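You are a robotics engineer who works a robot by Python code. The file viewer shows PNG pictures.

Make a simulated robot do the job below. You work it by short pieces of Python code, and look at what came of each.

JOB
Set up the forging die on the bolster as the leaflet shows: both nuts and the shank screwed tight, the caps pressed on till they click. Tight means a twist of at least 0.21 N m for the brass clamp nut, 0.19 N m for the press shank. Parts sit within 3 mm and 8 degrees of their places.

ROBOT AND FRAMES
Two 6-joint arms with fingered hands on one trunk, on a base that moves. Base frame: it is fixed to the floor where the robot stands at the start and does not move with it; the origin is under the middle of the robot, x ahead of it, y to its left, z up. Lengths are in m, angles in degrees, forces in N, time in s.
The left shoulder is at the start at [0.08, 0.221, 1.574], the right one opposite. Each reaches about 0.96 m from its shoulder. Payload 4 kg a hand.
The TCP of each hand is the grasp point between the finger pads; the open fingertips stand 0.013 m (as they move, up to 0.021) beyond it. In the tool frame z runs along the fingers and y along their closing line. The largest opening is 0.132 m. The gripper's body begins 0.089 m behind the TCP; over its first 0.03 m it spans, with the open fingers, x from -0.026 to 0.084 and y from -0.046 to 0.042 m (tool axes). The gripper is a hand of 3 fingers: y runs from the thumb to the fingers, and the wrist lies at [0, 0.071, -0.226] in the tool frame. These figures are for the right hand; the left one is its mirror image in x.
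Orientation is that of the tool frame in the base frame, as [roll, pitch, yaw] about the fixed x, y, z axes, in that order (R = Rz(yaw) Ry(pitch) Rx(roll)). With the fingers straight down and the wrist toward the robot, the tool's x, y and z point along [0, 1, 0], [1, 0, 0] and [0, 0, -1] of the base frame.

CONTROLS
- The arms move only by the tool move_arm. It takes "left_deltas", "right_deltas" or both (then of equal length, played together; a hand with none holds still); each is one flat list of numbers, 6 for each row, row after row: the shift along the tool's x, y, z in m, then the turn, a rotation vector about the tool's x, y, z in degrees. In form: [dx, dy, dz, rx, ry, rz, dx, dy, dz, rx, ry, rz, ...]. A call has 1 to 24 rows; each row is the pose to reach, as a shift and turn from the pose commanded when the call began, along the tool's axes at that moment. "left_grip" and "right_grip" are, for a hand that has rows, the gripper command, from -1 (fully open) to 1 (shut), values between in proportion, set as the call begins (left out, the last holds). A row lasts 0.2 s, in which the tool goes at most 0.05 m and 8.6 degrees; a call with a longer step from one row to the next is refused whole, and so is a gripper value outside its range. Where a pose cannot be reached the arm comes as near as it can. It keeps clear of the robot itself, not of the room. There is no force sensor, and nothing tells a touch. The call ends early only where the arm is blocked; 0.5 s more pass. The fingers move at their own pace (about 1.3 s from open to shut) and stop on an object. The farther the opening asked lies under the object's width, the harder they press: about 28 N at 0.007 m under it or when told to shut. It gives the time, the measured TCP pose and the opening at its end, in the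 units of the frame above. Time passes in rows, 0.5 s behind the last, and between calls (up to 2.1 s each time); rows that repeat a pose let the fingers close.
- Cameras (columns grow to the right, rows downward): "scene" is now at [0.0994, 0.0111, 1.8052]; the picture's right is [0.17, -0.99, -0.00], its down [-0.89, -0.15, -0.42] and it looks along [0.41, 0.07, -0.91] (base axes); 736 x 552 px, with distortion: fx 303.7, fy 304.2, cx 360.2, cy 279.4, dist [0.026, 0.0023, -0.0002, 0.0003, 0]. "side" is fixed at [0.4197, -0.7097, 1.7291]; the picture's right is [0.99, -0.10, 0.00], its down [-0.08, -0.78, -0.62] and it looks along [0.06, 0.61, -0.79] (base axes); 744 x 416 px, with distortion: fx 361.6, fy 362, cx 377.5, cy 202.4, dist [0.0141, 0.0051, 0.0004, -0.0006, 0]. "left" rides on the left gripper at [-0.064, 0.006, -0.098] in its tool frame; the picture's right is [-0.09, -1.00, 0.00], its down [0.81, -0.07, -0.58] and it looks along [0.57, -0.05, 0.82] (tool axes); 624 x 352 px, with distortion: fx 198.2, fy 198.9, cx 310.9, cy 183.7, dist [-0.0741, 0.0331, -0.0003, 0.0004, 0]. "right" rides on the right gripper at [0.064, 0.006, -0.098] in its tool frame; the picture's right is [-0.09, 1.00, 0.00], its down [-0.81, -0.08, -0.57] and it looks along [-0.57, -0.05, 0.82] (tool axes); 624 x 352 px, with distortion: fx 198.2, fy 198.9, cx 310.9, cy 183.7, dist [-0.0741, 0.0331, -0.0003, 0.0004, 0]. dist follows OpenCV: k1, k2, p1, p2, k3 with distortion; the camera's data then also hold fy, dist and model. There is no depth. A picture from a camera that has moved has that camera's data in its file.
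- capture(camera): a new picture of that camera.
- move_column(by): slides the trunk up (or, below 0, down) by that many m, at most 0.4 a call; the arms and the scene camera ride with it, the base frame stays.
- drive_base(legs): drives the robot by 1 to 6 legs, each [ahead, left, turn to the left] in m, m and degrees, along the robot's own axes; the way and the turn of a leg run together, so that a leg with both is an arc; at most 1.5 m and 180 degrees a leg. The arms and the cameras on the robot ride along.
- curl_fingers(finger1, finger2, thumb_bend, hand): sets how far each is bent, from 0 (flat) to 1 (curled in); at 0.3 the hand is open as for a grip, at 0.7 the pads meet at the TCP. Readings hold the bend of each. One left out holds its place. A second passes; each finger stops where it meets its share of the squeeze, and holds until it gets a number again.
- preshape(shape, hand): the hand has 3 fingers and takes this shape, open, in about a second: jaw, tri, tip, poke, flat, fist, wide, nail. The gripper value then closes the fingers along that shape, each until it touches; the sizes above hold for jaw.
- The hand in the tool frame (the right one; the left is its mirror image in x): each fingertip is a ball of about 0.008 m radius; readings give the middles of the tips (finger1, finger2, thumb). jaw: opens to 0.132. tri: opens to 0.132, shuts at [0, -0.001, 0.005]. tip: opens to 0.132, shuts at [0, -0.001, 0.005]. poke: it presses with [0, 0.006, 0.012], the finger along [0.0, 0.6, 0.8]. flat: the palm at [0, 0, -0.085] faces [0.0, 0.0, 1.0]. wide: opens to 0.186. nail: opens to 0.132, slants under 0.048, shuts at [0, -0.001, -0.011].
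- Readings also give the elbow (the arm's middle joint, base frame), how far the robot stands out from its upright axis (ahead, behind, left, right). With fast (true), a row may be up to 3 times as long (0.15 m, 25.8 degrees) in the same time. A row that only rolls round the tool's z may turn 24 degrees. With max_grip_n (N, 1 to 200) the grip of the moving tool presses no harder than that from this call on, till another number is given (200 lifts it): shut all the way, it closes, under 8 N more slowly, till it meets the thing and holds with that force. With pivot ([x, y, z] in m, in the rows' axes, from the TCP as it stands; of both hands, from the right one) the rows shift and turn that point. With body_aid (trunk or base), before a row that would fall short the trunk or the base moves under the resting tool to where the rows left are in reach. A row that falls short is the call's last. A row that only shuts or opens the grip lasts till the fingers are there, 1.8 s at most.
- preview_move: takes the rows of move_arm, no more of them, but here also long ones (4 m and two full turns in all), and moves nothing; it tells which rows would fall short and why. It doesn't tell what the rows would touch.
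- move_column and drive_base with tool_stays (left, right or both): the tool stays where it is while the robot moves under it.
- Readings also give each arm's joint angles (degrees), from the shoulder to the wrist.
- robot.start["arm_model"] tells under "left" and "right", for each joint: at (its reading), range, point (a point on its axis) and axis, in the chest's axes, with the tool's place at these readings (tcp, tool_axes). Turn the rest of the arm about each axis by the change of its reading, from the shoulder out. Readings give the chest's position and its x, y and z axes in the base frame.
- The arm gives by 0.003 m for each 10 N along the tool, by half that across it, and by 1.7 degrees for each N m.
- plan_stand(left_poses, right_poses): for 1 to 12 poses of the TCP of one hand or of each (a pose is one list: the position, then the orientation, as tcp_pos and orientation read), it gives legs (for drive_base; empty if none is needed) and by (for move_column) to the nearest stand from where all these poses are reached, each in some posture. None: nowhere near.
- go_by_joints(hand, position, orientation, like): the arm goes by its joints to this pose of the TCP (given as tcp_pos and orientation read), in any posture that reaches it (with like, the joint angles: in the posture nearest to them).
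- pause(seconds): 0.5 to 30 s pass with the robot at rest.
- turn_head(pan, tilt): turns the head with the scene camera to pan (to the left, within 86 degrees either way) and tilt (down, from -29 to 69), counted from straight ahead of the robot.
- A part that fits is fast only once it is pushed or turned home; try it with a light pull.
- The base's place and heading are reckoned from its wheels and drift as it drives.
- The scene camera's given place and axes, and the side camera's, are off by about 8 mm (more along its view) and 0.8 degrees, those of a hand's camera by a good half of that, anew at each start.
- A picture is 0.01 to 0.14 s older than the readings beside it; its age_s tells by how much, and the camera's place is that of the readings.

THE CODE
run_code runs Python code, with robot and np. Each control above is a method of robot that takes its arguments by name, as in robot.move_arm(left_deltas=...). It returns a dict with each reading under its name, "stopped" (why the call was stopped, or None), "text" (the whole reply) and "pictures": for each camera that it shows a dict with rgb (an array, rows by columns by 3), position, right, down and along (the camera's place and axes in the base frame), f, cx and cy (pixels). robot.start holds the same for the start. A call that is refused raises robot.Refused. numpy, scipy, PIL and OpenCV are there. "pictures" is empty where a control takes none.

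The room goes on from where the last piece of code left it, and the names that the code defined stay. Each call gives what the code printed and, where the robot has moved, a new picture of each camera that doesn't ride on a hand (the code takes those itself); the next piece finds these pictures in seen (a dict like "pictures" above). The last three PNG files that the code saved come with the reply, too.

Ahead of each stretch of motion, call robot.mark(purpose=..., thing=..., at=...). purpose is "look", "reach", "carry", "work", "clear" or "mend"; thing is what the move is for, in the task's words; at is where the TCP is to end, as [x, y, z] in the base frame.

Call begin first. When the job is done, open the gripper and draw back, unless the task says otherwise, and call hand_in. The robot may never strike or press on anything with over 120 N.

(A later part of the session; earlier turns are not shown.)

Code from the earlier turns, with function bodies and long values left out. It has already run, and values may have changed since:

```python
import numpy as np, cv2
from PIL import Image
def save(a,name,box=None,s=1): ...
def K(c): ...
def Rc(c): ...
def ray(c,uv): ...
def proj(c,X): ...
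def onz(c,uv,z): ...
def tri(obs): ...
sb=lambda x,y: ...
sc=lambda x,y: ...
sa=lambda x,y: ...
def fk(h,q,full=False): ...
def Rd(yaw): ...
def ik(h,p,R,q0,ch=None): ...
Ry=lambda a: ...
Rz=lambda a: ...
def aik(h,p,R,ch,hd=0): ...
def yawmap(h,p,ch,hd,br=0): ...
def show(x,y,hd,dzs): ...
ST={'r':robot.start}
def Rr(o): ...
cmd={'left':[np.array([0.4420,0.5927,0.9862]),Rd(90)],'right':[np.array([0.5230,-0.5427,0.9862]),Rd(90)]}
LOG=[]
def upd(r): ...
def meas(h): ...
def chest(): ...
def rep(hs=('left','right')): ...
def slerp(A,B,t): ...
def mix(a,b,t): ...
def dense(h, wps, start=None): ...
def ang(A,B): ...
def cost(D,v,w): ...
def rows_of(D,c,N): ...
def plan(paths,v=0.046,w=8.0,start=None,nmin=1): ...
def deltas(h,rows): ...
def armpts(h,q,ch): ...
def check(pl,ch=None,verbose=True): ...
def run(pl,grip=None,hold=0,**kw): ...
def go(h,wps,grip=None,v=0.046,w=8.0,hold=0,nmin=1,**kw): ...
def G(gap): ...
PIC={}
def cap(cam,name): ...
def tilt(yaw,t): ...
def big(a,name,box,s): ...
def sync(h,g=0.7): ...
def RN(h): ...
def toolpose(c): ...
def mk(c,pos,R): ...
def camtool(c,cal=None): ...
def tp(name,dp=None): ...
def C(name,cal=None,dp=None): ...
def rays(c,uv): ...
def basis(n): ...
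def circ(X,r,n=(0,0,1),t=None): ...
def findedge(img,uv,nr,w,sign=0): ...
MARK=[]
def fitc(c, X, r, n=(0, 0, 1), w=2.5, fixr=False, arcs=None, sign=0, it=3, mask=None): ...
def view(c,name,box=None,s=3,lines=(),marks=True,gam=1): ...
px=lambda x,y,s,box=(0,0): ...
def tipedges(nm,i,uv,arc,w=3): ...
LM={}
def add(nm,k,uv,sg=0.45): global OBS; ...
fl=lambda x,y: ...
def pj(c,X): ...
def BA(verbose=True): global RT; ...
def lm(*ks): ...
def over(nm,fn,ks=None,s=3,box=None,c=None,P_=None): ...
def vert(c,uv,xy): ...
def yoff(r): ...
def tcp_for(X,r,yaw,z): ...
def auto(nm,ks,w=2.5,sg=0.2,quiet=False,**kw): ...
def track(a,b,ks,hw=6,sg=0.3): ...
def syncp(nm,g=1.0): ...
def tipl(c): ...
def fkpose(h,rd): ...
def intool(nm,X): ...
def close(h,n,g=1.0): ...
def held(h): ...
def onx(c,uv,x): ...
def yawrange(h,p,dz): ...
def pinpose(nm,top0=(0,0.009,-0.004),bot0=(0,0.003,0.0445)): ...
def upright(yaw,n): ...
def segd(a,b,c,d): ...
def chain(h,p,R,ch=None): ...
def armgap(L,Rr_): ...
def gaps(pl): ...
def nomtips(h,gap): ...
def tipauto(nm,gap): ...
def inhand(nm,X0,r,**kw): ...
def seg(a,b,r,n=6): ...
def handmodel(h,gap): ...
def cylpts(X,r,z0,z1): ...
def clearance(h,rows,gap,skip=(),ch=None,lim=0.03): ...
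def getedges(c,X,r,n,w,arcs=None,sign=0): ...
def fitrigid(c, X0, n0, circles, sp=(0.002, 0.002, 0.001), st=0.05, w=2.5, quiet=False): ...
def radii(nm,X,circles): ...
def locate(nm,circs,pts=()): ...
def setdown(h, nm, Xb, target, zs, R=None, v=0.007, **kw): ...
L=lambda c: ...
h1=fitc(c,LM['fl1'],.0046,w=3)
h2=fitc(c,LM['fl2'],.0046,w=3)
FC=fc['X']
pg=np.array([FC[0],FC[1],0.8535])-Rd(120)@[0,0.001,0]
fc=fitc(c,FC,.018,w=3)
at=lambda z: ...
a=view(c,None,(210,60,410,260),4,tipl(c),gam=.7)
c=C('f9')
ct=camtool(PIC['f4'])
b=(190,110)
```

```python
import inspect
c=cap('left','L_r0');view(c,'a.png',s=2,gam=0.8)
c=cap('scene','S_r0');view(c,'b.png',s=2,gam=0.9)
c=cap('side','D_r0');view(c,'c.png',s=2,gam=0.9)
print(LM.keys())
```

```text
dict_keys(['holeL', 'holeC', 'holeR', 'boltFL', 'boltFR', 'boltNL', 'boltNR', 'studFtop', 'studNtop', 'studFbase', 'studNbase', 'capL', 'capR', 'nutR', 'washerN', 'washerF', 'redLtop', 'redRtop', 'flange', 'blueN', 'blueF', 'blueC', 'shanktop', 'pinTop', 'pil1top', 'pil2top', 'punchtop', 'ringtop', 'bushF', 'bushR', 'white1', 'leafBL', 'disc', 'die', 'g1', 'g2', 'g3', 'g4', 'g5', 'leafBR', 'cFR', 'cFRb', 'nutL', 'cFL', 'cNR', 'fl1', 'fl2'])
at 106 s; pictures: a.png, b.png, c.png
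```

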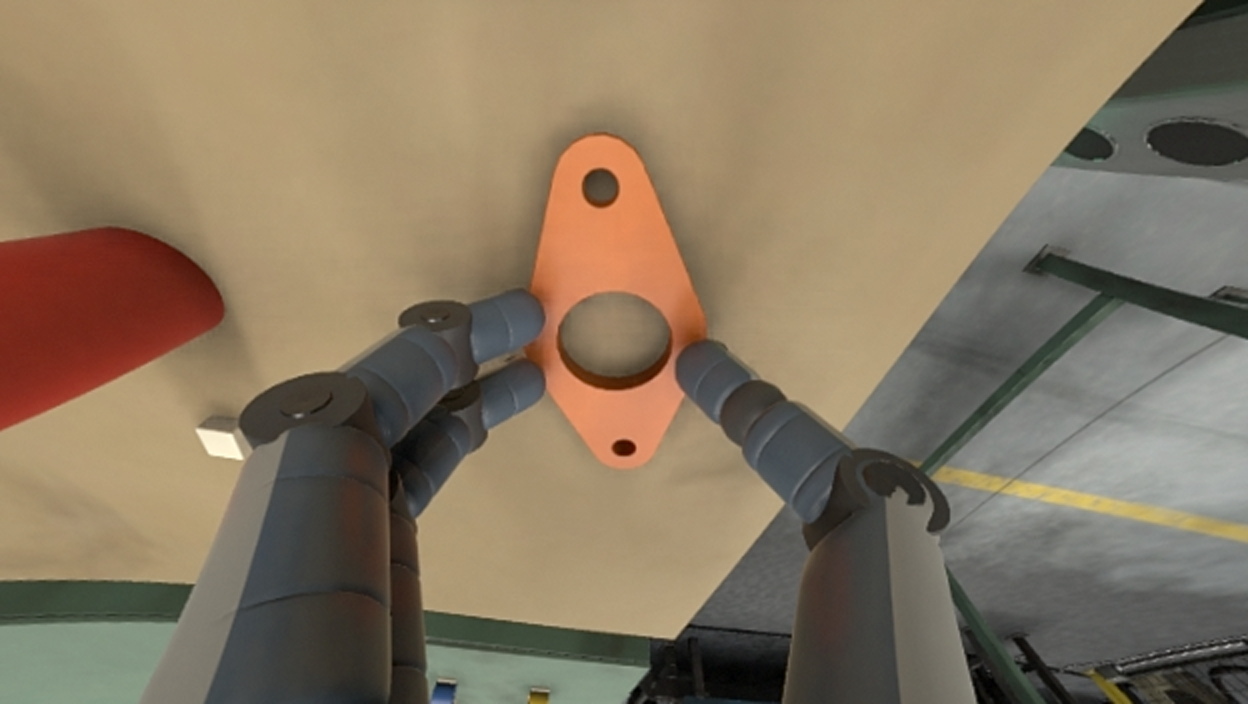

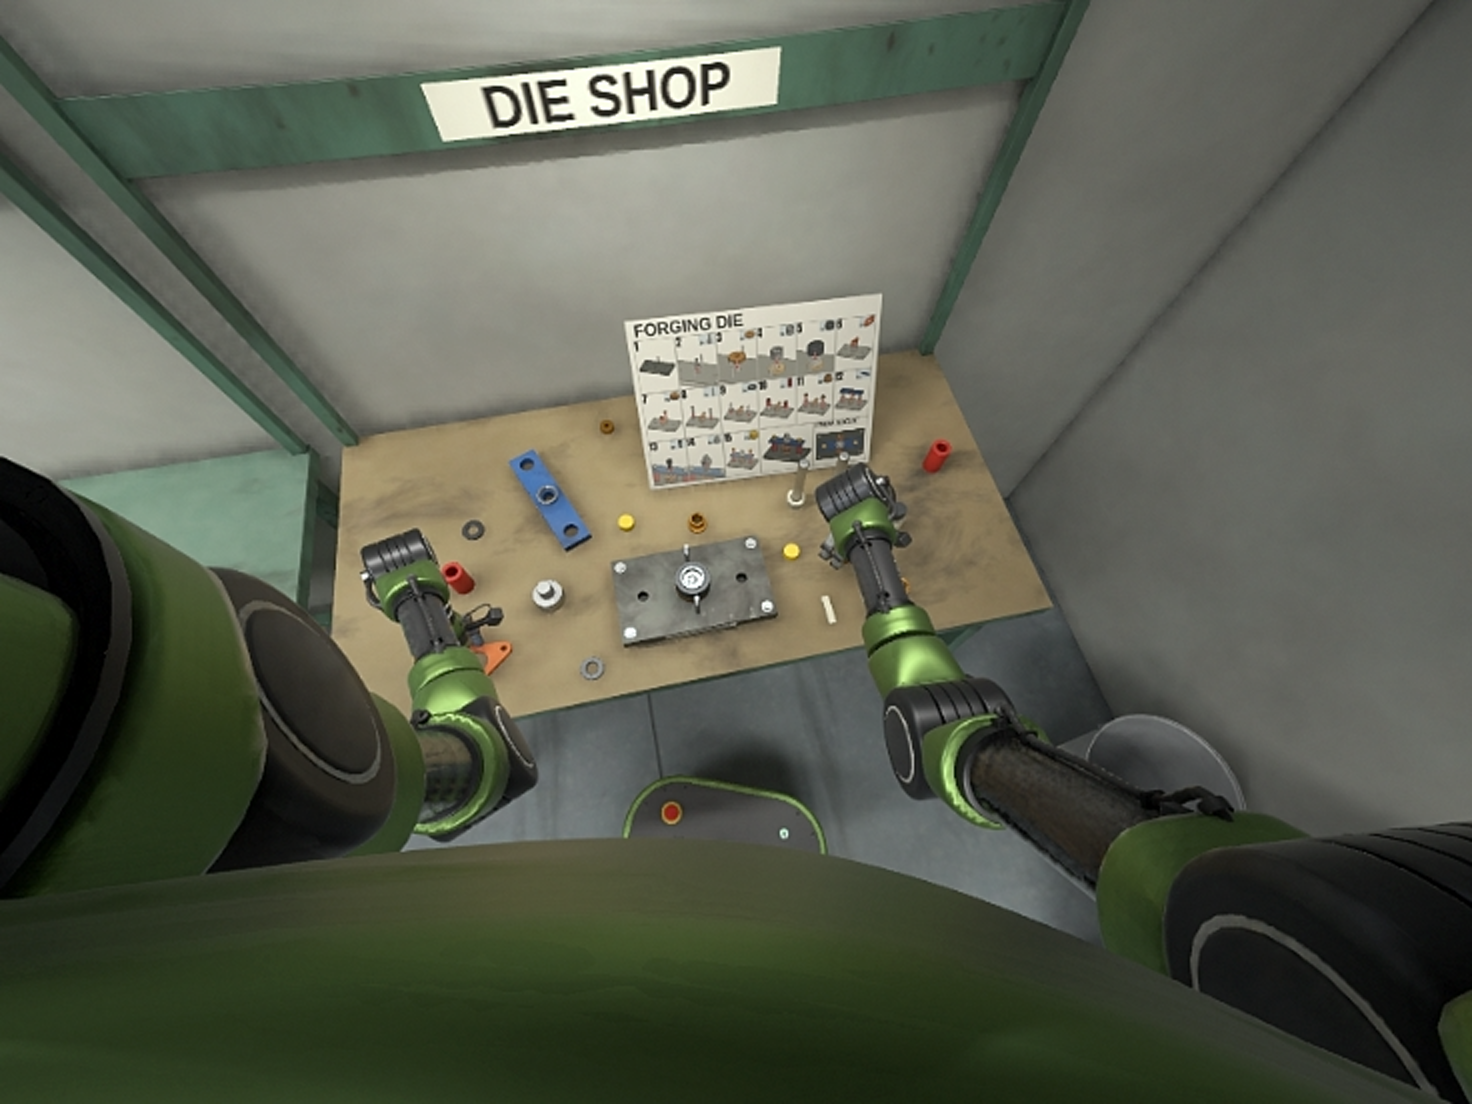

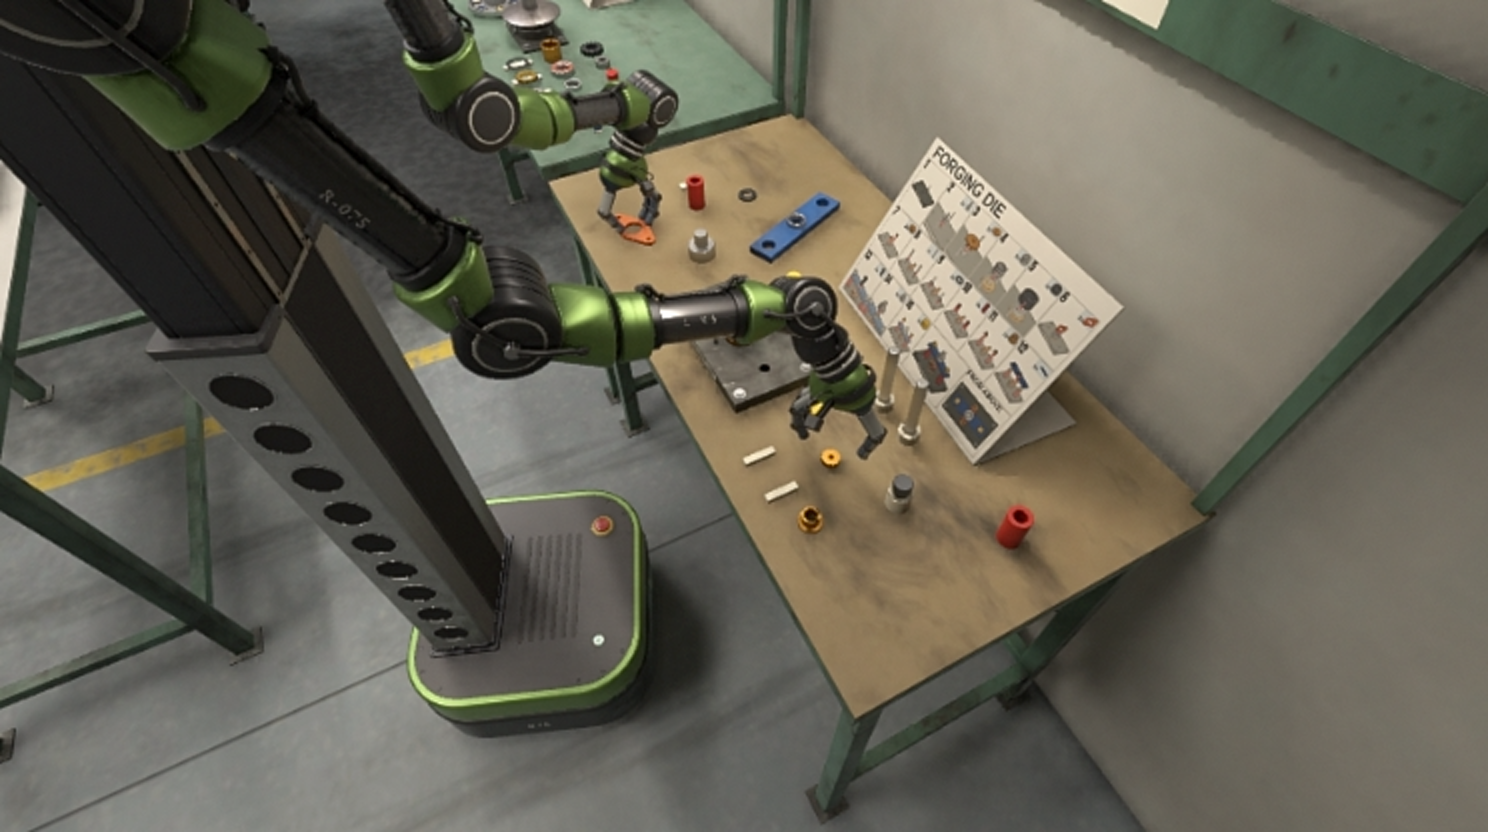

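```python
print(ST.keys())
try:
    print(len(LOG))
    for i,e in enumerate(LOG):
        r=e[0] if isinstance(e,tuple) else e
        s=''
        for h in('left','right'):
            t=np.array(r[h+'_fingertips']);p=r[h+'_tcp_pos']
            s+=f" | {h[0]} {r[h+'_shape'][:3]} z{p[2]:.4f} gap{r[h+'_finger_gap']:.4f} H{np.round((p[2]-t[:,2]-0.841)*1e3,1)} y{np.round(t[:,1]*1e3,1)}"
            if isinstance(e,tuple): s+=f" c{e[1][h][0][2]:.4f}"
        print(i,r['clock'],s)
except Exception as ex: print('ex',ex)
```

```text
dict_keys(['r'])
50
0 4.9  | l jaw z1.0481 gap0.1317 H[201.7 202.1 203.4] y[ 74.1  74.  -75.2] c1.0473 | r jaw z1.0303 gap0.1319 H[184.6 183.8 185.8] y[ 74.   74.3 -74.8] c1.0300
1 8.0  | l jaw z0.9891 gap0.0504 H[143.1 143.1 144.3] y[ 32.8  32.9 -33.8] c0.9900 | r jaw z1.0304 gap0.1319 H[184.7 183.9 185.9] y[ 74.   74.3 -74.8] c1.0301
2 12.3  | l jaw z0.9920 gap0.0504 H[146.  146.  147.2] y[ 32.8  32.9 -33.8] c0.9900 | r jaw z1.0303 gap0.1319 H[184.6 183.8 185.8] y[ 74.   74.3 -74.8] c1.0301
3 13.7  | l jaw z0.8636 gap0.0400 H[18.5 17.8 18.5] y[ 28.   27.9 -29.3] c0.8645 | r jaw z1.0300 gap0.1319 H[184.3 183.5 185.5] y[ 74.   74.3 -74.8] c1.0301
4 14.7  | l jaw z0.8873 gap0.0282 H[42.8 43.3 43.6] y[ 19.8  19.3 -21. ] c0.8870 | r jaw z1.0299 gap0.1319 H[184.2 183.4 185.4] y[ 74.   74.3 -74.8] c1.0301
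5 16.3  | l jaw z0.8869 gap0.0000 H[40.9 39.6 41.6] y[ 7.8 10.5 -5.7] c0.8870 | r jaw z1.0299 gap0.1319 H[184.2 183.4 185.4] y[ 74.   74.3 -74.8] c1.0301
6 18.6  | l jaw z1.0048 gap0.0000 H[160.4 157.5 159.8] y[ 6.5 10.5 -5.4] c1.0070 | r jaw z1.0299 gap0.1319 H[184.2 183.4 185.4] y[ 74.   74.3 -74.8] c1.0301
7 21.1  | l jaw z0.9229 gap0.0000 H[78.5 75.6 77.9] y[ 6.5 10.5 -5.4] c0.9224 | r jaw z1.0303 gap0.1319 H[184.6 183.8 185.8] y[ 74.   74.3 -74.8] c1.0301
8 22.8  | l jaw z0.8913 gap0.0000 H[46.9 44.  46.5] y[ 6.5 10.5 -4.5] c0.8909 | r jaw z1.0304 gap0.1319 H[184.7 183.9 185.9] y[ 74.   74.3 -74.8] c1.0301
9 23.3  | l jaw z0.8885 gap0.0000 H[44.1 41.2 43.7] y[ 6.5 10.5 -4.5] c0.8884 | r jaw z1.0304 gap0.1319 H[184.7 183.9 185.9] y[ 74.   74.3 -74.8] c1.0301
10 24.5  | l jaw z0.8884 gap0.0355 H[42.7 42.2 43.7] y[ 25.7  25.3 -26.4] c0.8884 | r jaw z1.0304 gap0.1319 H[184.7 183.9 185.9] y[ 74.   74.3 -74.8] c1.0301
11 28.2  | l jaw z0.9616 gap0.0356 H[115.9 115.4 116.9] y[ 25.7  25.3 -26.4] c0.9600 | r jaw z0.8752 gap0.0804 H[29.2 29.7 29.1] y[ 48.6  47.1 -48.1] c0.8750
12 29.6  | l jaw z0.9615 gap0.0356 H[115.8 115.3 116.8] y[ 25.7  25.3 -26.4] c0.9615 | r jaw z0.8544 gap0.0694 H[8.7 8.6 9. ] y[ 42.4  42.9 -43.7] c0.8548
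13 31.0  | l jaw z0.9615 gap0.0356 H[115.8 115.3 116.8] y[ 25.7  25.3 -26.4] c0.9615 | r jaw z0.8543 gap0.0500 H[8.8 7.5 9.7] y[ 34.2  34.3 -32.9] c0.8548
14 32.4  | l jaw z0.9614 gap0.0356 H[115.7 115.2 116.7] y[ 25.7  25.3 -26.4] c0.9615 | r jaw z0.8803 gap0.0231 H[33.8 34.6 35.6] y[ 20.5  19.4 -17.7] c0.8798
15 34.8  | l jaw z0.9606 gap0.0356 H[114.9 114.4 115.9] y[ 25.7  25.3 -26.4] c0.9615 | r jaw z0.8546 gap0.0701 H[9.1 8.1 9.7] y[ 42.8  43.6 -44.9] c0.8515
16 35.9  | l jaw z0.9605 gap0.0356 H[114.8 114.3 115.8] y[ 25.7  25.3 -26.4] c0.9615 | r jaw z0.8557 gap0.0520 H[ 8.3  8.7 11.4] y[ 35.3  34.6 -34.9] c0.8540
17 37.1  | l jaw z0.9605 gap0.0356 H[114.8 114.3 115.8] y[ 25.7  25.3 -26.4] c0.9615 | r jaw z0.8660 gap0.0508 H[19.9 20.3 20.5] y[ 34.   32.6 -34. ] c0.8670
18 38.1  | l jaw z0.9605 gap0.0356 H[114.8 114.3 115.8] y[ 25.7  25.3 -26.4] c0.9615 | r jaw z0.8664 gap0.0508 H[20.3 20.7 20.9] y[ 34.   32.6 -34. ] c0.8670
19 43.2  | l jaw z0.9601 gap0.0356 H[114.4 113.9 115.4] y[ 25.7  25.3 -26.4] c0.9615 | r jaw z0.9143 gap0.0507 H[68.2 68.6 68.8] y[ 34.   32.6 -34. ] c0.9155
20 45.0  | l jaw z0.9602 gap0.0356 H[114.5 114.  115.5] y[ 25.7  25.3 -26.4] c0.9615 | r jaw z0.8794 gap0.0507 H[33.3 33.7 33.9] y[ 34.   32.6 -34. ] c0.8788
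21 46.3  | l jaw z0.9602 gap0.0356 H[114.5 114.  115.5] y[ 25.7  25.3 -26.4] c0.9615 | r jaw z0.8795 gap0.0740 H[33.7 33.5 34.4] y[ 43.5  45.5 -46.4] c0.8788
22 51.0  | l jaw z0.8940 gap0.0547 H[48.6 47.9 49.3] y[ 35.7  34.6 -35.1] c0.8950 | r jaw z0.8941 gap0.0786 H[47.8 48.8 49.9] y[ 46.6  47.1 -47.6] c0.8950
23 52.2  | l jaw z0.8602 gap0.0547 H[14.8 14.1 15.5] y[ 35.7  34.6 -35.1] c0.8605 | r jaw z0.8621 gap0.0786 H[15.8 16.8 17.9] y[ 46.6  47.1 -47.6] c0.8615
24 54.2  | l jaw z0.8600 gap0.0337 H[14.  14.  15.9] y[ 24.1  24.4 -23.8] c0.8605 | r jaw z0.8595 gap0.0501 H[13.9 12.6 14.3] y[ 34.8  32.9 -33.5] c0.8615
25 57.6  | l jaw z0.9213 gap0.0316 H[75.3 75.3 75.8] y[ 24.1  24.4 -24.2] c0.9202 | r jaw z0.8595 gap0.0501 H[13.3 12.6 14.3] y[ 33.8  32.9 -33.5] c0.8615
26 59.2  | l jaw z0.8969 gap0.0316 H[50.9 50.9 51.4] y[ 24.1  24.4 -24.2] c0.8941 | r jaw z0.8596 gap0.0501 H[13.4 12.7 14.4] y[ 33.8  32.9 -33.5] c0.8615
27 60.3  | l jaw z0.8957 gap0.0518 H[50.3 49.2 50.9] y[ 33.4  33.3 -34.9] c0.8961 | r jaw z0.8607 gap0.0501 H[14.5 13.8 15.5] y[ 33.8  32.9 -33.5] c0.8615
28 64.9  | l jaw z0.9381 gap0.0519 H[92.4 92.4 93.3] y[ 34.1  34.1 -34.9] c0.9400 | r jaw z0.9334 gap0.0000 H[88.9 87.5 89.4] y[ 5.7  2.6 -3.2] c0.9337
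29 68.9  | l jaw z0.9386 gap0.0519 H[92.9 92.9 93.8] y[ 34.1  34.1 -34.9] c0.9400 | r jaw z0.8989 gap0.0755 H[52.7 52.1 54.4] y[ 45.7  46.2 -46.6] c0.9000
30 70.3  | l jaw z0.9386 gap0.0519 H[92.9 92.9 93.8] y[ 34.1  34.1 -34.9] c0.9400 | r jaw z0.8573 gap0.0755 H[11.1 10.5 12.8] y[ 45.7  46.2 -46.6] c0.8575
31 72.3  | l jaw z0.9386 gap0.0519 H[92.9 92.9 93.8] y[ 34.1  34.1 -34.9] c0.9400 | r jaw z0.8573 gap0.0497 H[11.2 11.1 12.2] y[ 32.9  31.8 -34.1] c0.8575
32 73.4  | l jaw z0.9387 gap0.0519 H[93.  93.  93.9] y[ 34.1  34.1 -34.9] c0.9400 | r jaw z0.8723 gap0.0497 H[26.2 26.1 27.2] y[ 32.9  31.8 -34.1] c0.8725
33 75.9  | l jaw z0.9383 gap0.0519 H[92.6 92.6 93.5] y[ 34.1  34.1 -34.9] c0.9400 | r jaw z0.9093 gap0.0497 H[63.2 63.1 64.2] y[ 32.9  31.8 -34.1] c0.9100
34 79.1  | l jaw z0.9378 gap0.0519 H[92.1 92.1 93. ] y[ 34.1  34.1 -34.9] c0.9400 | r jaw z0.9284 gap0.0497 H[82.3 82.2 83.3] y[ 32.9  31.8 -34.1] c0.9290
35 80.8  | l jaw z0.9378 gap0.0519 H[92.1 92.1 93. ] y[ 34.1  34.1 -34.9] c0.9400 | r jaw z0.8942 gap0.0497 H[48.1 48.  49.1] y[ 32.9  31.8 -34.1] c0.8944
36 81.9  | l jaw z0.9378 gap0.0519 H[92.1 92.1 93. ] y[ 34.1  34.1 -34.9] c0.9400 | r jaw z0.8952 gap0.0713 H[49.  49.  51.2] y[ 44.2  44.  -44.5] c0.8944
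37 85.1  | l jaw z0.9381 gap0.0519 H[92.4 92.4 93.3] y[ 34.1  34.1 -34.9] c0.9400 | r jaw z0.8989 gap0.0715 H[52.7 52.7 54.9] y[ 44.2  44.  -44.5] c0.9000
38 87.7  | l jaw z0.9375 gap0.0519 H[91.8 91.8 92.7] y[ 34.1  34.1 -34.9] c0.9392 | r jaw z0.8986 gap0.0715 H[52.4 52.4 54.6] y[ 44.2  44.  -44.5] c0.8995
39 88.6  | l nai z0.9378 gap0.1320 H[91.  92.  91.9] y[ 73.2  72.8 -74.1] c0.9392 | r jaw z0.8990 gap0.0715 H[52.8 52.8 55. ] y[ 44.2  44.  -44.5] c0.8995
40 91.8  | l nai z0.8659 gap0.0681 H[22.1 23.1 23.5] y[ 42.3  41.5 -42.9] c0.8660 | r jaw z0.9003 gap0.0715 H[54.1 54.1 56.3] y[ 44.2  44.  -44.5] c0.8995
41 93.1  | l nai z0.8552 gap0.0619 H[15.9 16.6 17.4] y[ 37.4  37.5 -38.7] c0.8560 | r jaw z0.9003 gap0.0715 H[54.1 54.1 56.3] y[ 44.2  44.  -44.5] c0.8995
42 94.2  | l nai z0.8462 gap0.0601 H[8.4 8.4 8.4] y[ 37.7  38.7 -39.3] c0.8472 | r jaw z0.9003 gap0.0715 H[54.1 54.1 56.3] y[ 44.2  44.  -44.5] c0.8995
43 95.5  | l nai z0.8422 gap0.0471 H[11.2 11.1 13.2] y[ 33.5  31.5 -32.2] c0.8410 | r jaw z0.9002 gap0.0715 H[54.  54.  56.2] y[ 44.2  44.  -44.5] c0.8995
44 96.7  | l nai z0.8514 gap0.0355 H[21.3 21.  23.4] y[ 25.8  25.8 -24.6] c0.8520 | r jaw z0.9003 gap0.0715 H[54.1 54.1 56.3] y[ 44.2  44.  -44.5] c0.8995
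45 98.8  | l nai z0.8687 gap0.0692 H[25.1 24.6 24.1] y[ 42.5  42.2 -42.7] c0.8710 | r jaw z0.9003 gap0.0715 H[54.1 54.1 56.3] y[ 44.2  44.  -44.5] c0.8995
46 99.7  | l jaw z0.8684 gap0.1299 H[21.1 21.1 23.5] y[ 73.   72.2 -73.9] c0.8710 | r jaw z0.9003 gap0.0715 H[54.1 54.1 56.3] y[ 44.2  44.  -44.5] c0.8995
47 101.5  | l jaw z0.8537 gap0.0690 H[7.6 7.8 8.4] y[ 42.8  44.8 -43.1] c0.8535 | r jaw z0.9003 gap0.0715 H[54.1 54.1 56.3] y[ 44.2  44.  -44.5] c0.8995
48 102.9  | l jaw z0.8540 gap0.0517 H[7.9 8.7 8.8] y[ 34.7  34.2 -34.8] c0.8525 | r jaw z0.9004 gap0.0715 H[54.2 54.2 56.4] y[ 44.2  44.  -44.5] c0.8995
49 104.9  | l jaw z0.8605 gap0.0399 H[14.4 13.8 15.3] y[ 29.5  29.7 -25.5] c0.8620 | r jaw z0.9003 gap0.0715 H[54.1 54.1 56.3] y[ 44.2  44.  -44.5] c0.8995
at 106 s; pictures: none, as the robot has not moved
```

```python
def grid(names,file,box=(210,110,410,240),s=4,ncol=2,tips=True,gam=.8):
    ims=[view(PIC[n],None,box,s,lines=tipl(PIC[n]) if tips else (),gam=gam).copy() for n in names]
    for im,n in zip(ims,names): cv2.putText(im,n,(5,20),0,.7,(255,255,255),2)
    while len(ims)%ncol: ims.append(ims[0]*0)
    Image.fromarray(np.vstack([np.hstack(ims[i:i+ncol]) for i in range(0,len(ims),ncol)])).save(file)
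MARK.clear()
grid(['f7','f8','f9','L_r0'],'a.png',tips=False)
grid(['d2','d5','d6','g8'],'b.png',tips=False)
grid(['f8','d2','d6','g8'],'c.png',tips=True)
```

```text
at 106 s; pictures: a.png, b.png, c.png
```

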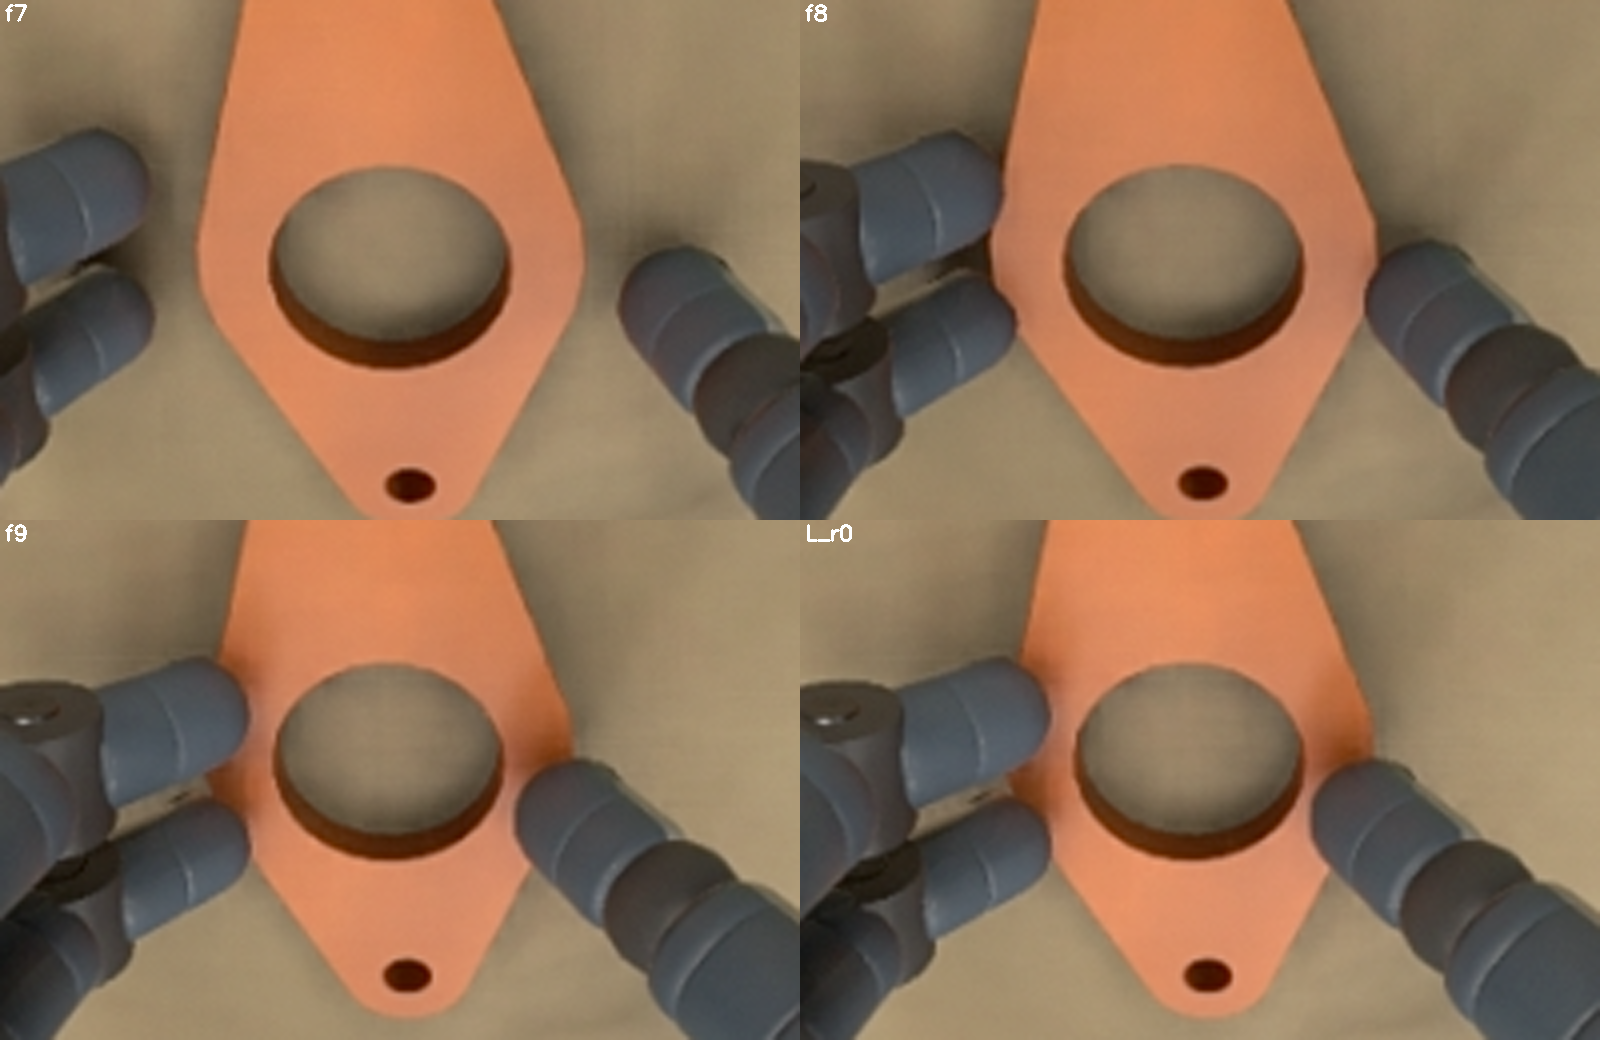

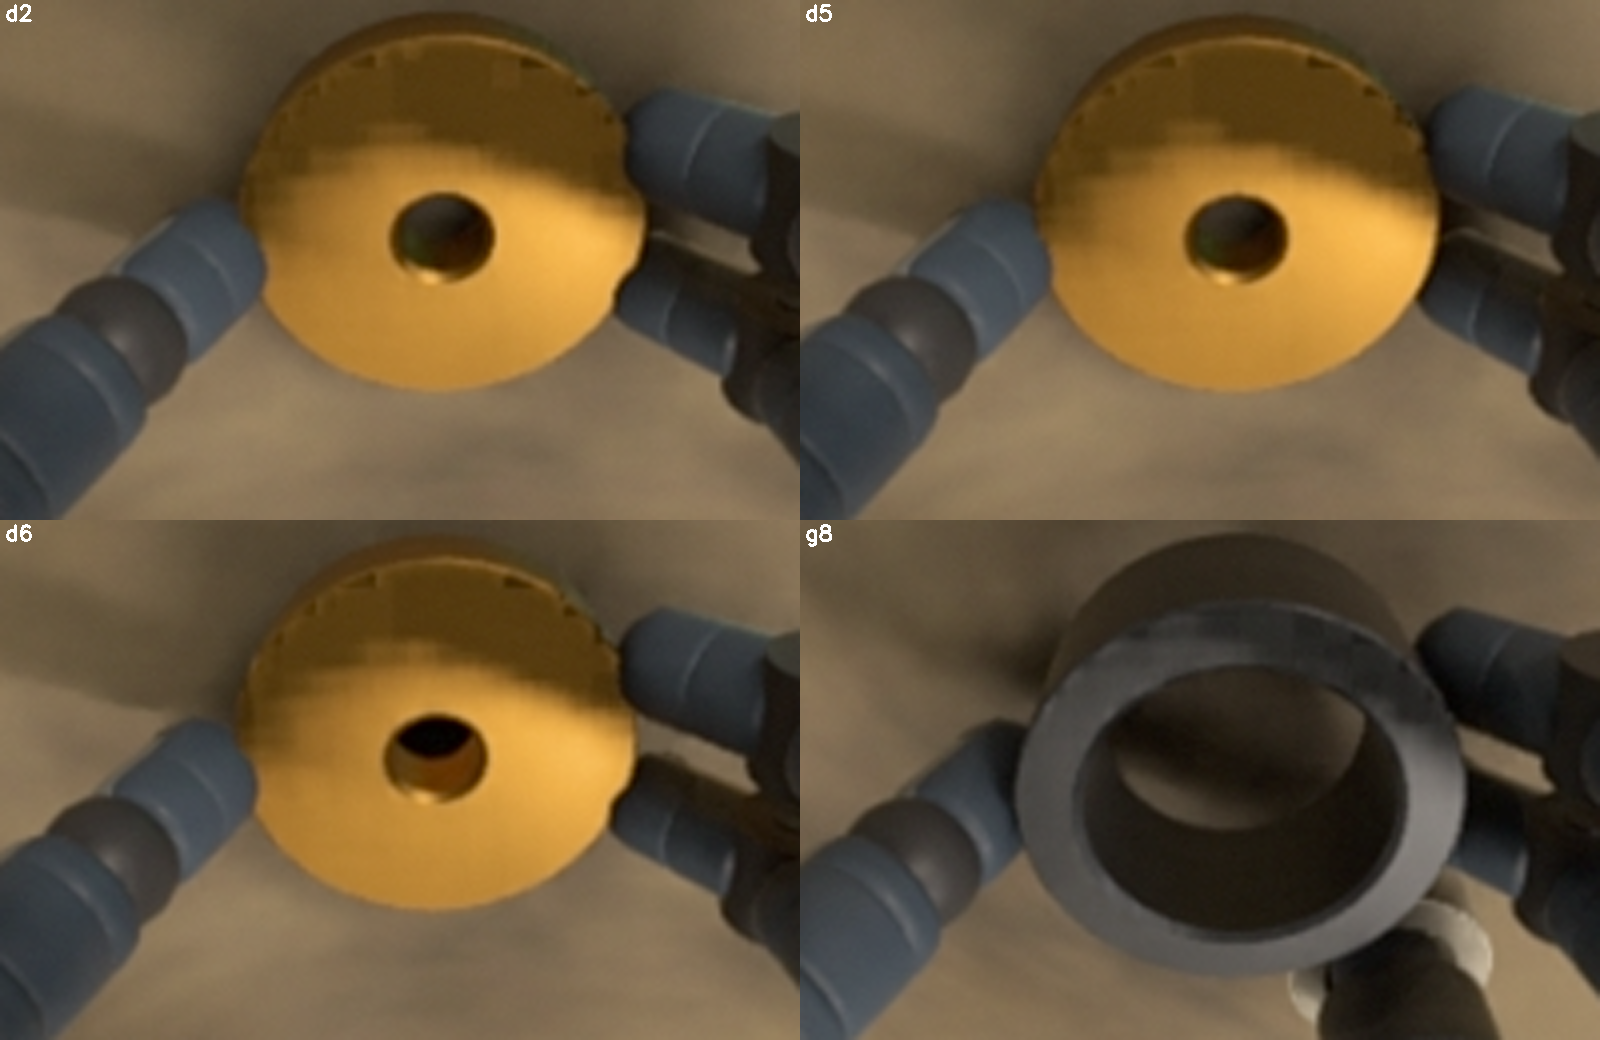

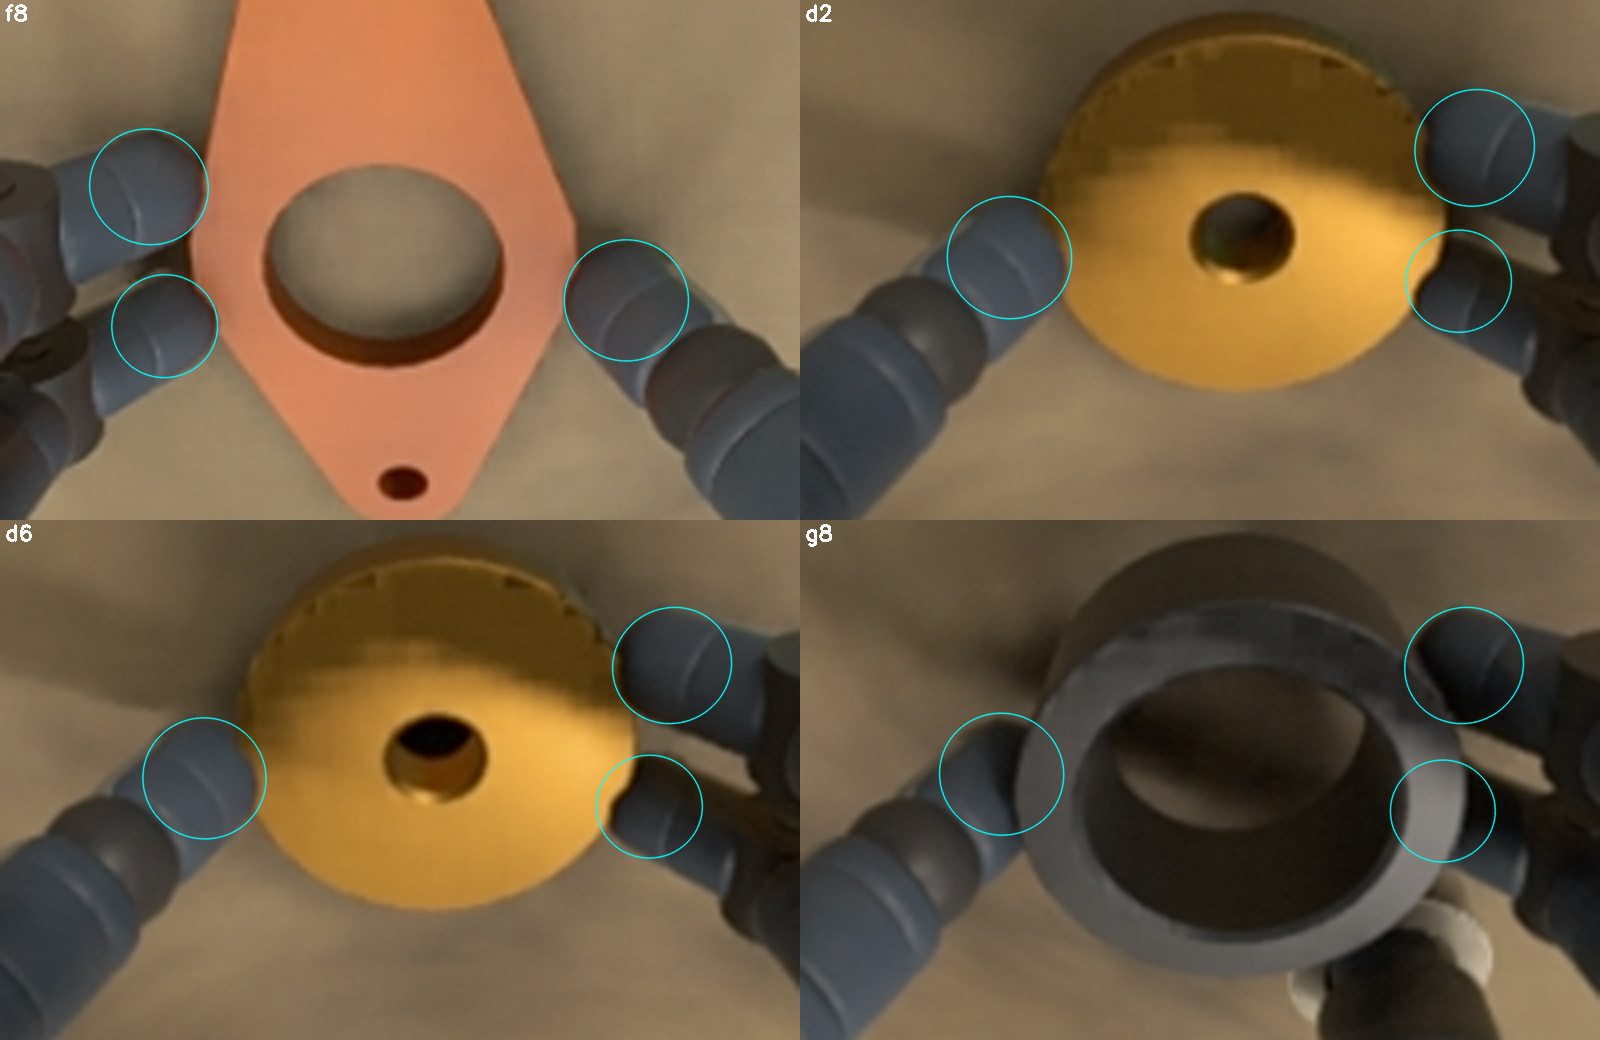

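```python
print(LOG[47][1]['left'][0],LOG[48][1]['left'][0],cmd['left'][0])
p=cmd['left'][0].copy()
robot.mark(purpose='mend',thing='clamp flange',at=[float(p[0]),float(p[1]),0.8535])
R=cmd['left'][1]
rows=[(np.r_[p[:2],z],R) for z in (0.8635,0.8635,0.861,0.857,0.8535)]
run({'left':rows},{'left':G(0.066)},max_grip_n=14);rep('left')
c=cap('left','h1')
close('left',14)
c=cap('left','h2')
r=ST['r'];t=np.array(r['left_fingertips']);print('H',(r['left_tcp_pos'][2]-t[:,2]-0.841)*1e3)
grid(['f8','h1','h2'],'a.png',tips=False)
```

```text
[0.3003 0.446  0.8535] [0.3003 0.446  0.8525] [0.3003 0.446  0.862 ]
left t 106.9 pos [0.2999 0.4471 0.8537] err mm [-0.4  1.1  0.2] rot [ 0.19 -0.12 -0.  ] gap 0.0649 q [43.1, 3.7, 0.0, 70.3, -9.1, -112.7, -13.6] chest z 1.5829 stopped None
left t 107.7 pos [0.3    0.4471 0.854 ] err mm [-0.3  1.1  0.5] rot [ 0.19 -0.12 -0.  ] gap 0.0547 q [43.1, 3.8, 0.0, 70.3, -9.1, -112.8, -13.6] chest z 1.5829 stopped None
tips [[-0.0122, 0.0342, 0.0045], [0.012, 0.037, 0.0048], [-0.0004, -0.0361, 0.003]] [0.54, 0.53, 0.53]
H [ 8.5  8.2 10. ]
at 108 s; pictures: scene, side, a.png
```

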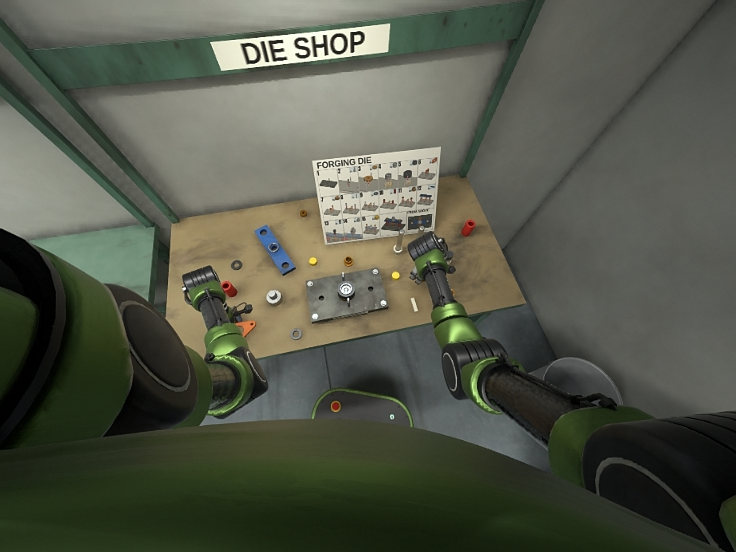

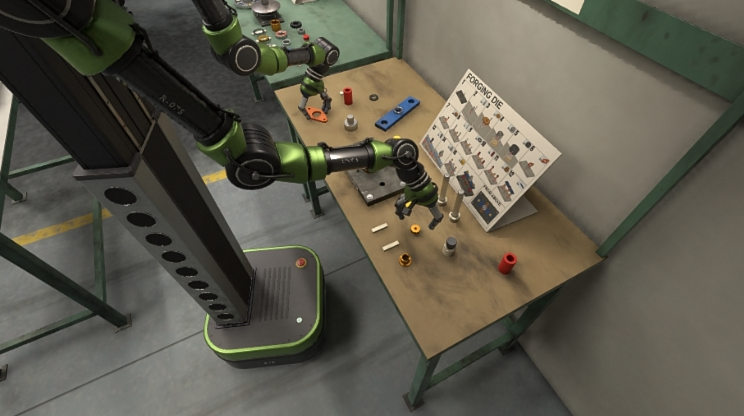

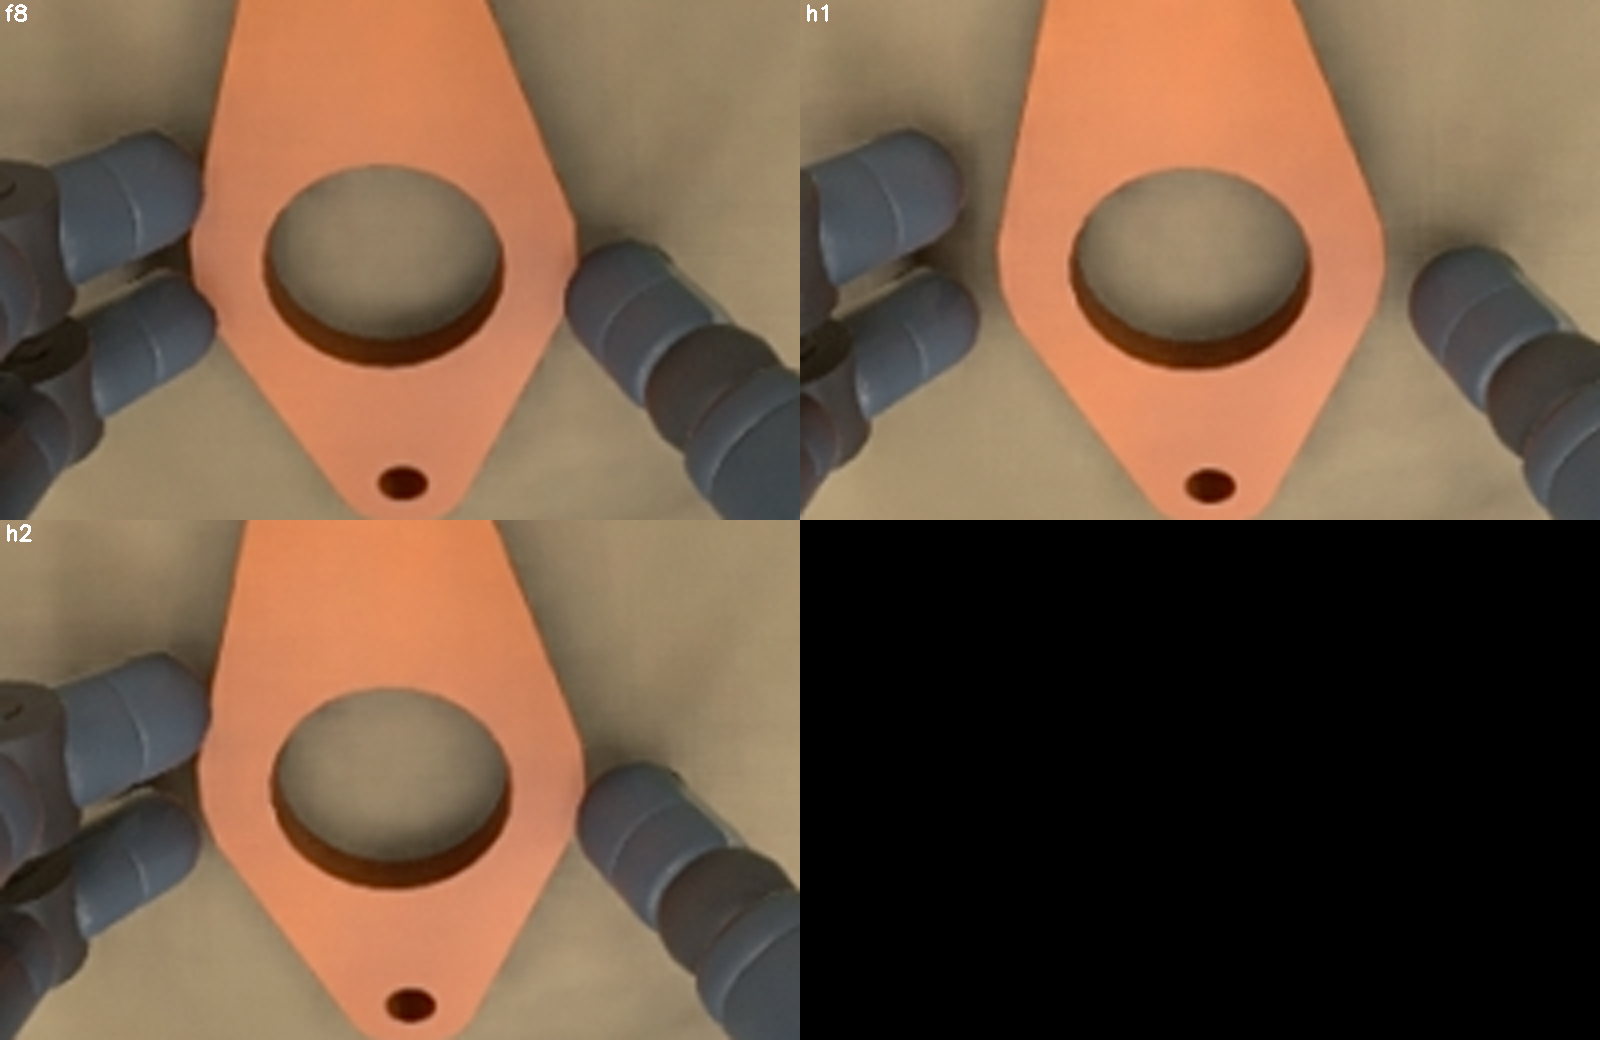

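```python
r=robot.capture(camera='left');print(r.keys());print(r['text'][:1500])
c=cap('left','h3')
grid(['f8','h2','h3'],'a.png',tips=False)
```

```text
dict_keys(['stopped', 'text', 'taken', 'pictures'])
taken
at 108 s; pictures: a.png
```

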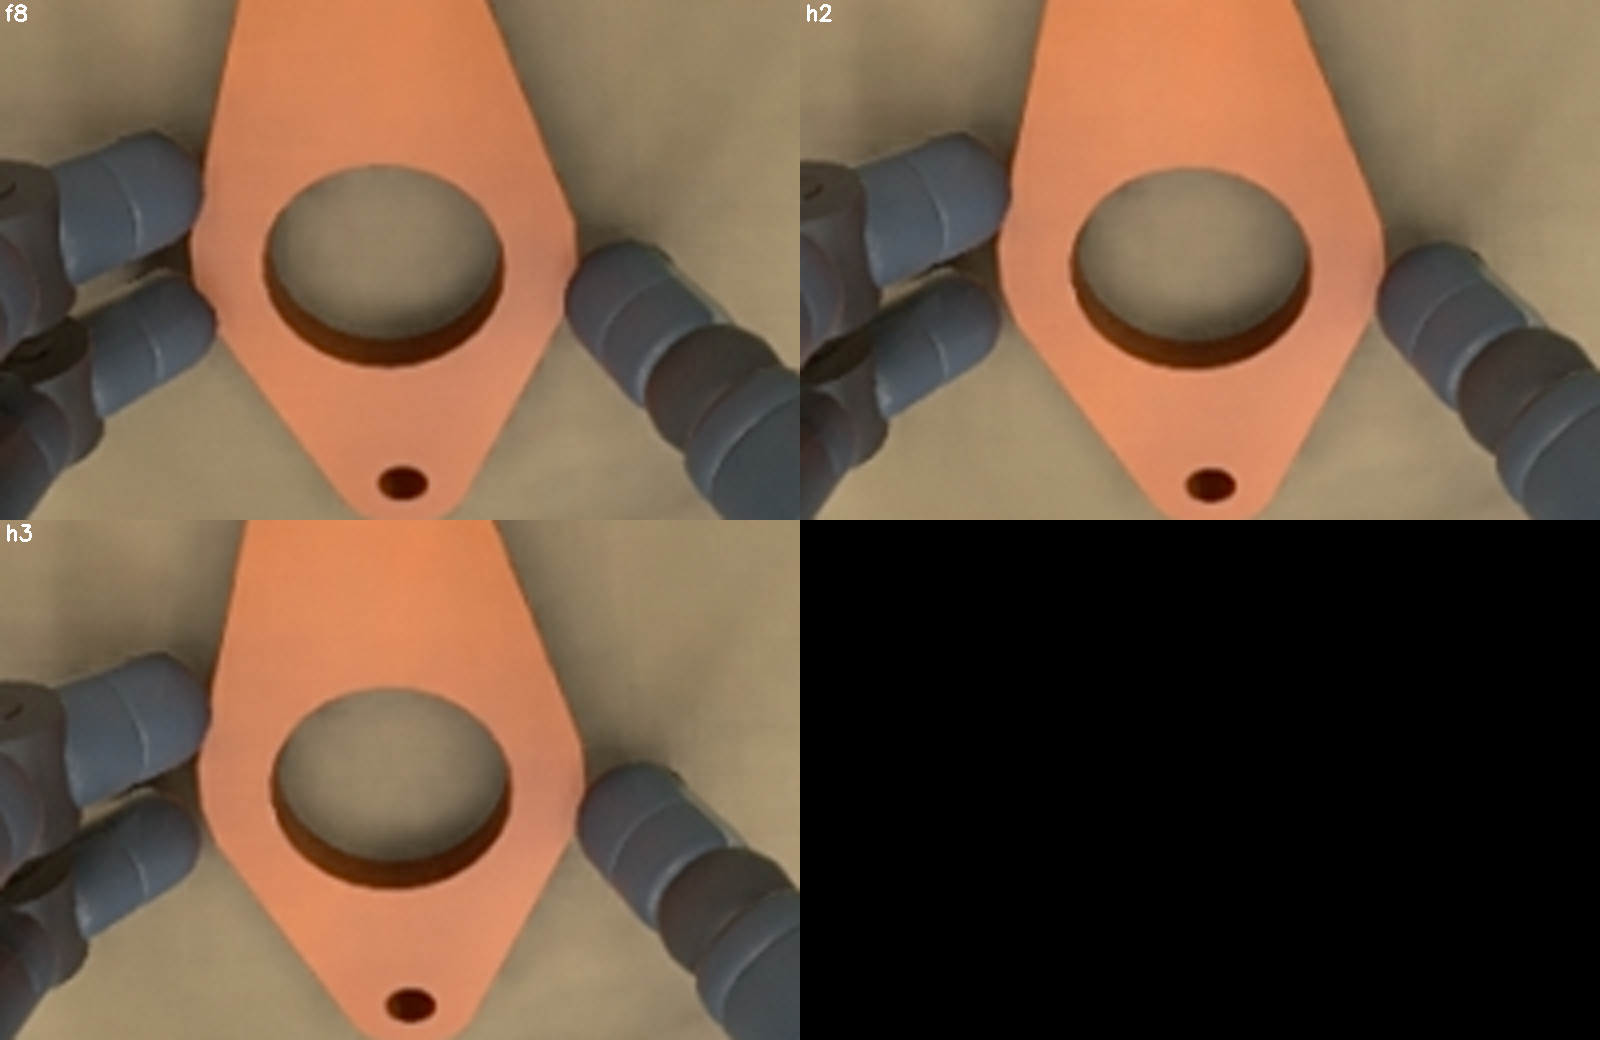

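```python
p=cmd['left'][0].copy();R=cmd['left'][1]
robot.mark(purpose='reach',thing='clamp flange',at=[float(p[0]),float(p[1]),0.8545])
run({'left':[(np.r_[p[:2],z],R) for z in (0.8542,0.8545,0.8545)]});rep('left')
def H(h):
    r=ST['r'];t=np.array(r[h+'_fingertips']);print(h,'H',((r[h+'_tcp_pos'][2]-t[:,2]-0.841)*1e3).round(1),'y',(t[:,1]*1e3).round(1),'gap',r[h+'_finger_gap'])
H('left')
c=cap('left','h4')
grid(['f8','h3','h4'],'a.png',tips=False)
```

```text
left t 108.9 pos [0.2997 0.4469 0.8542] err mm [-0.6  0.9 -0.3] rot [0.09 0.05 0.  ] gap 0.0492 q [43.1, 3.8, 0.0, 70.3, -9.1, -113.0, -13.6] chest z 1.5829 stopped None
left H [8.  8.  9.5] y [ 33.   32.4 -33.1] gap 0.0492
at 109 s; pictures: scene, side, a.png
```

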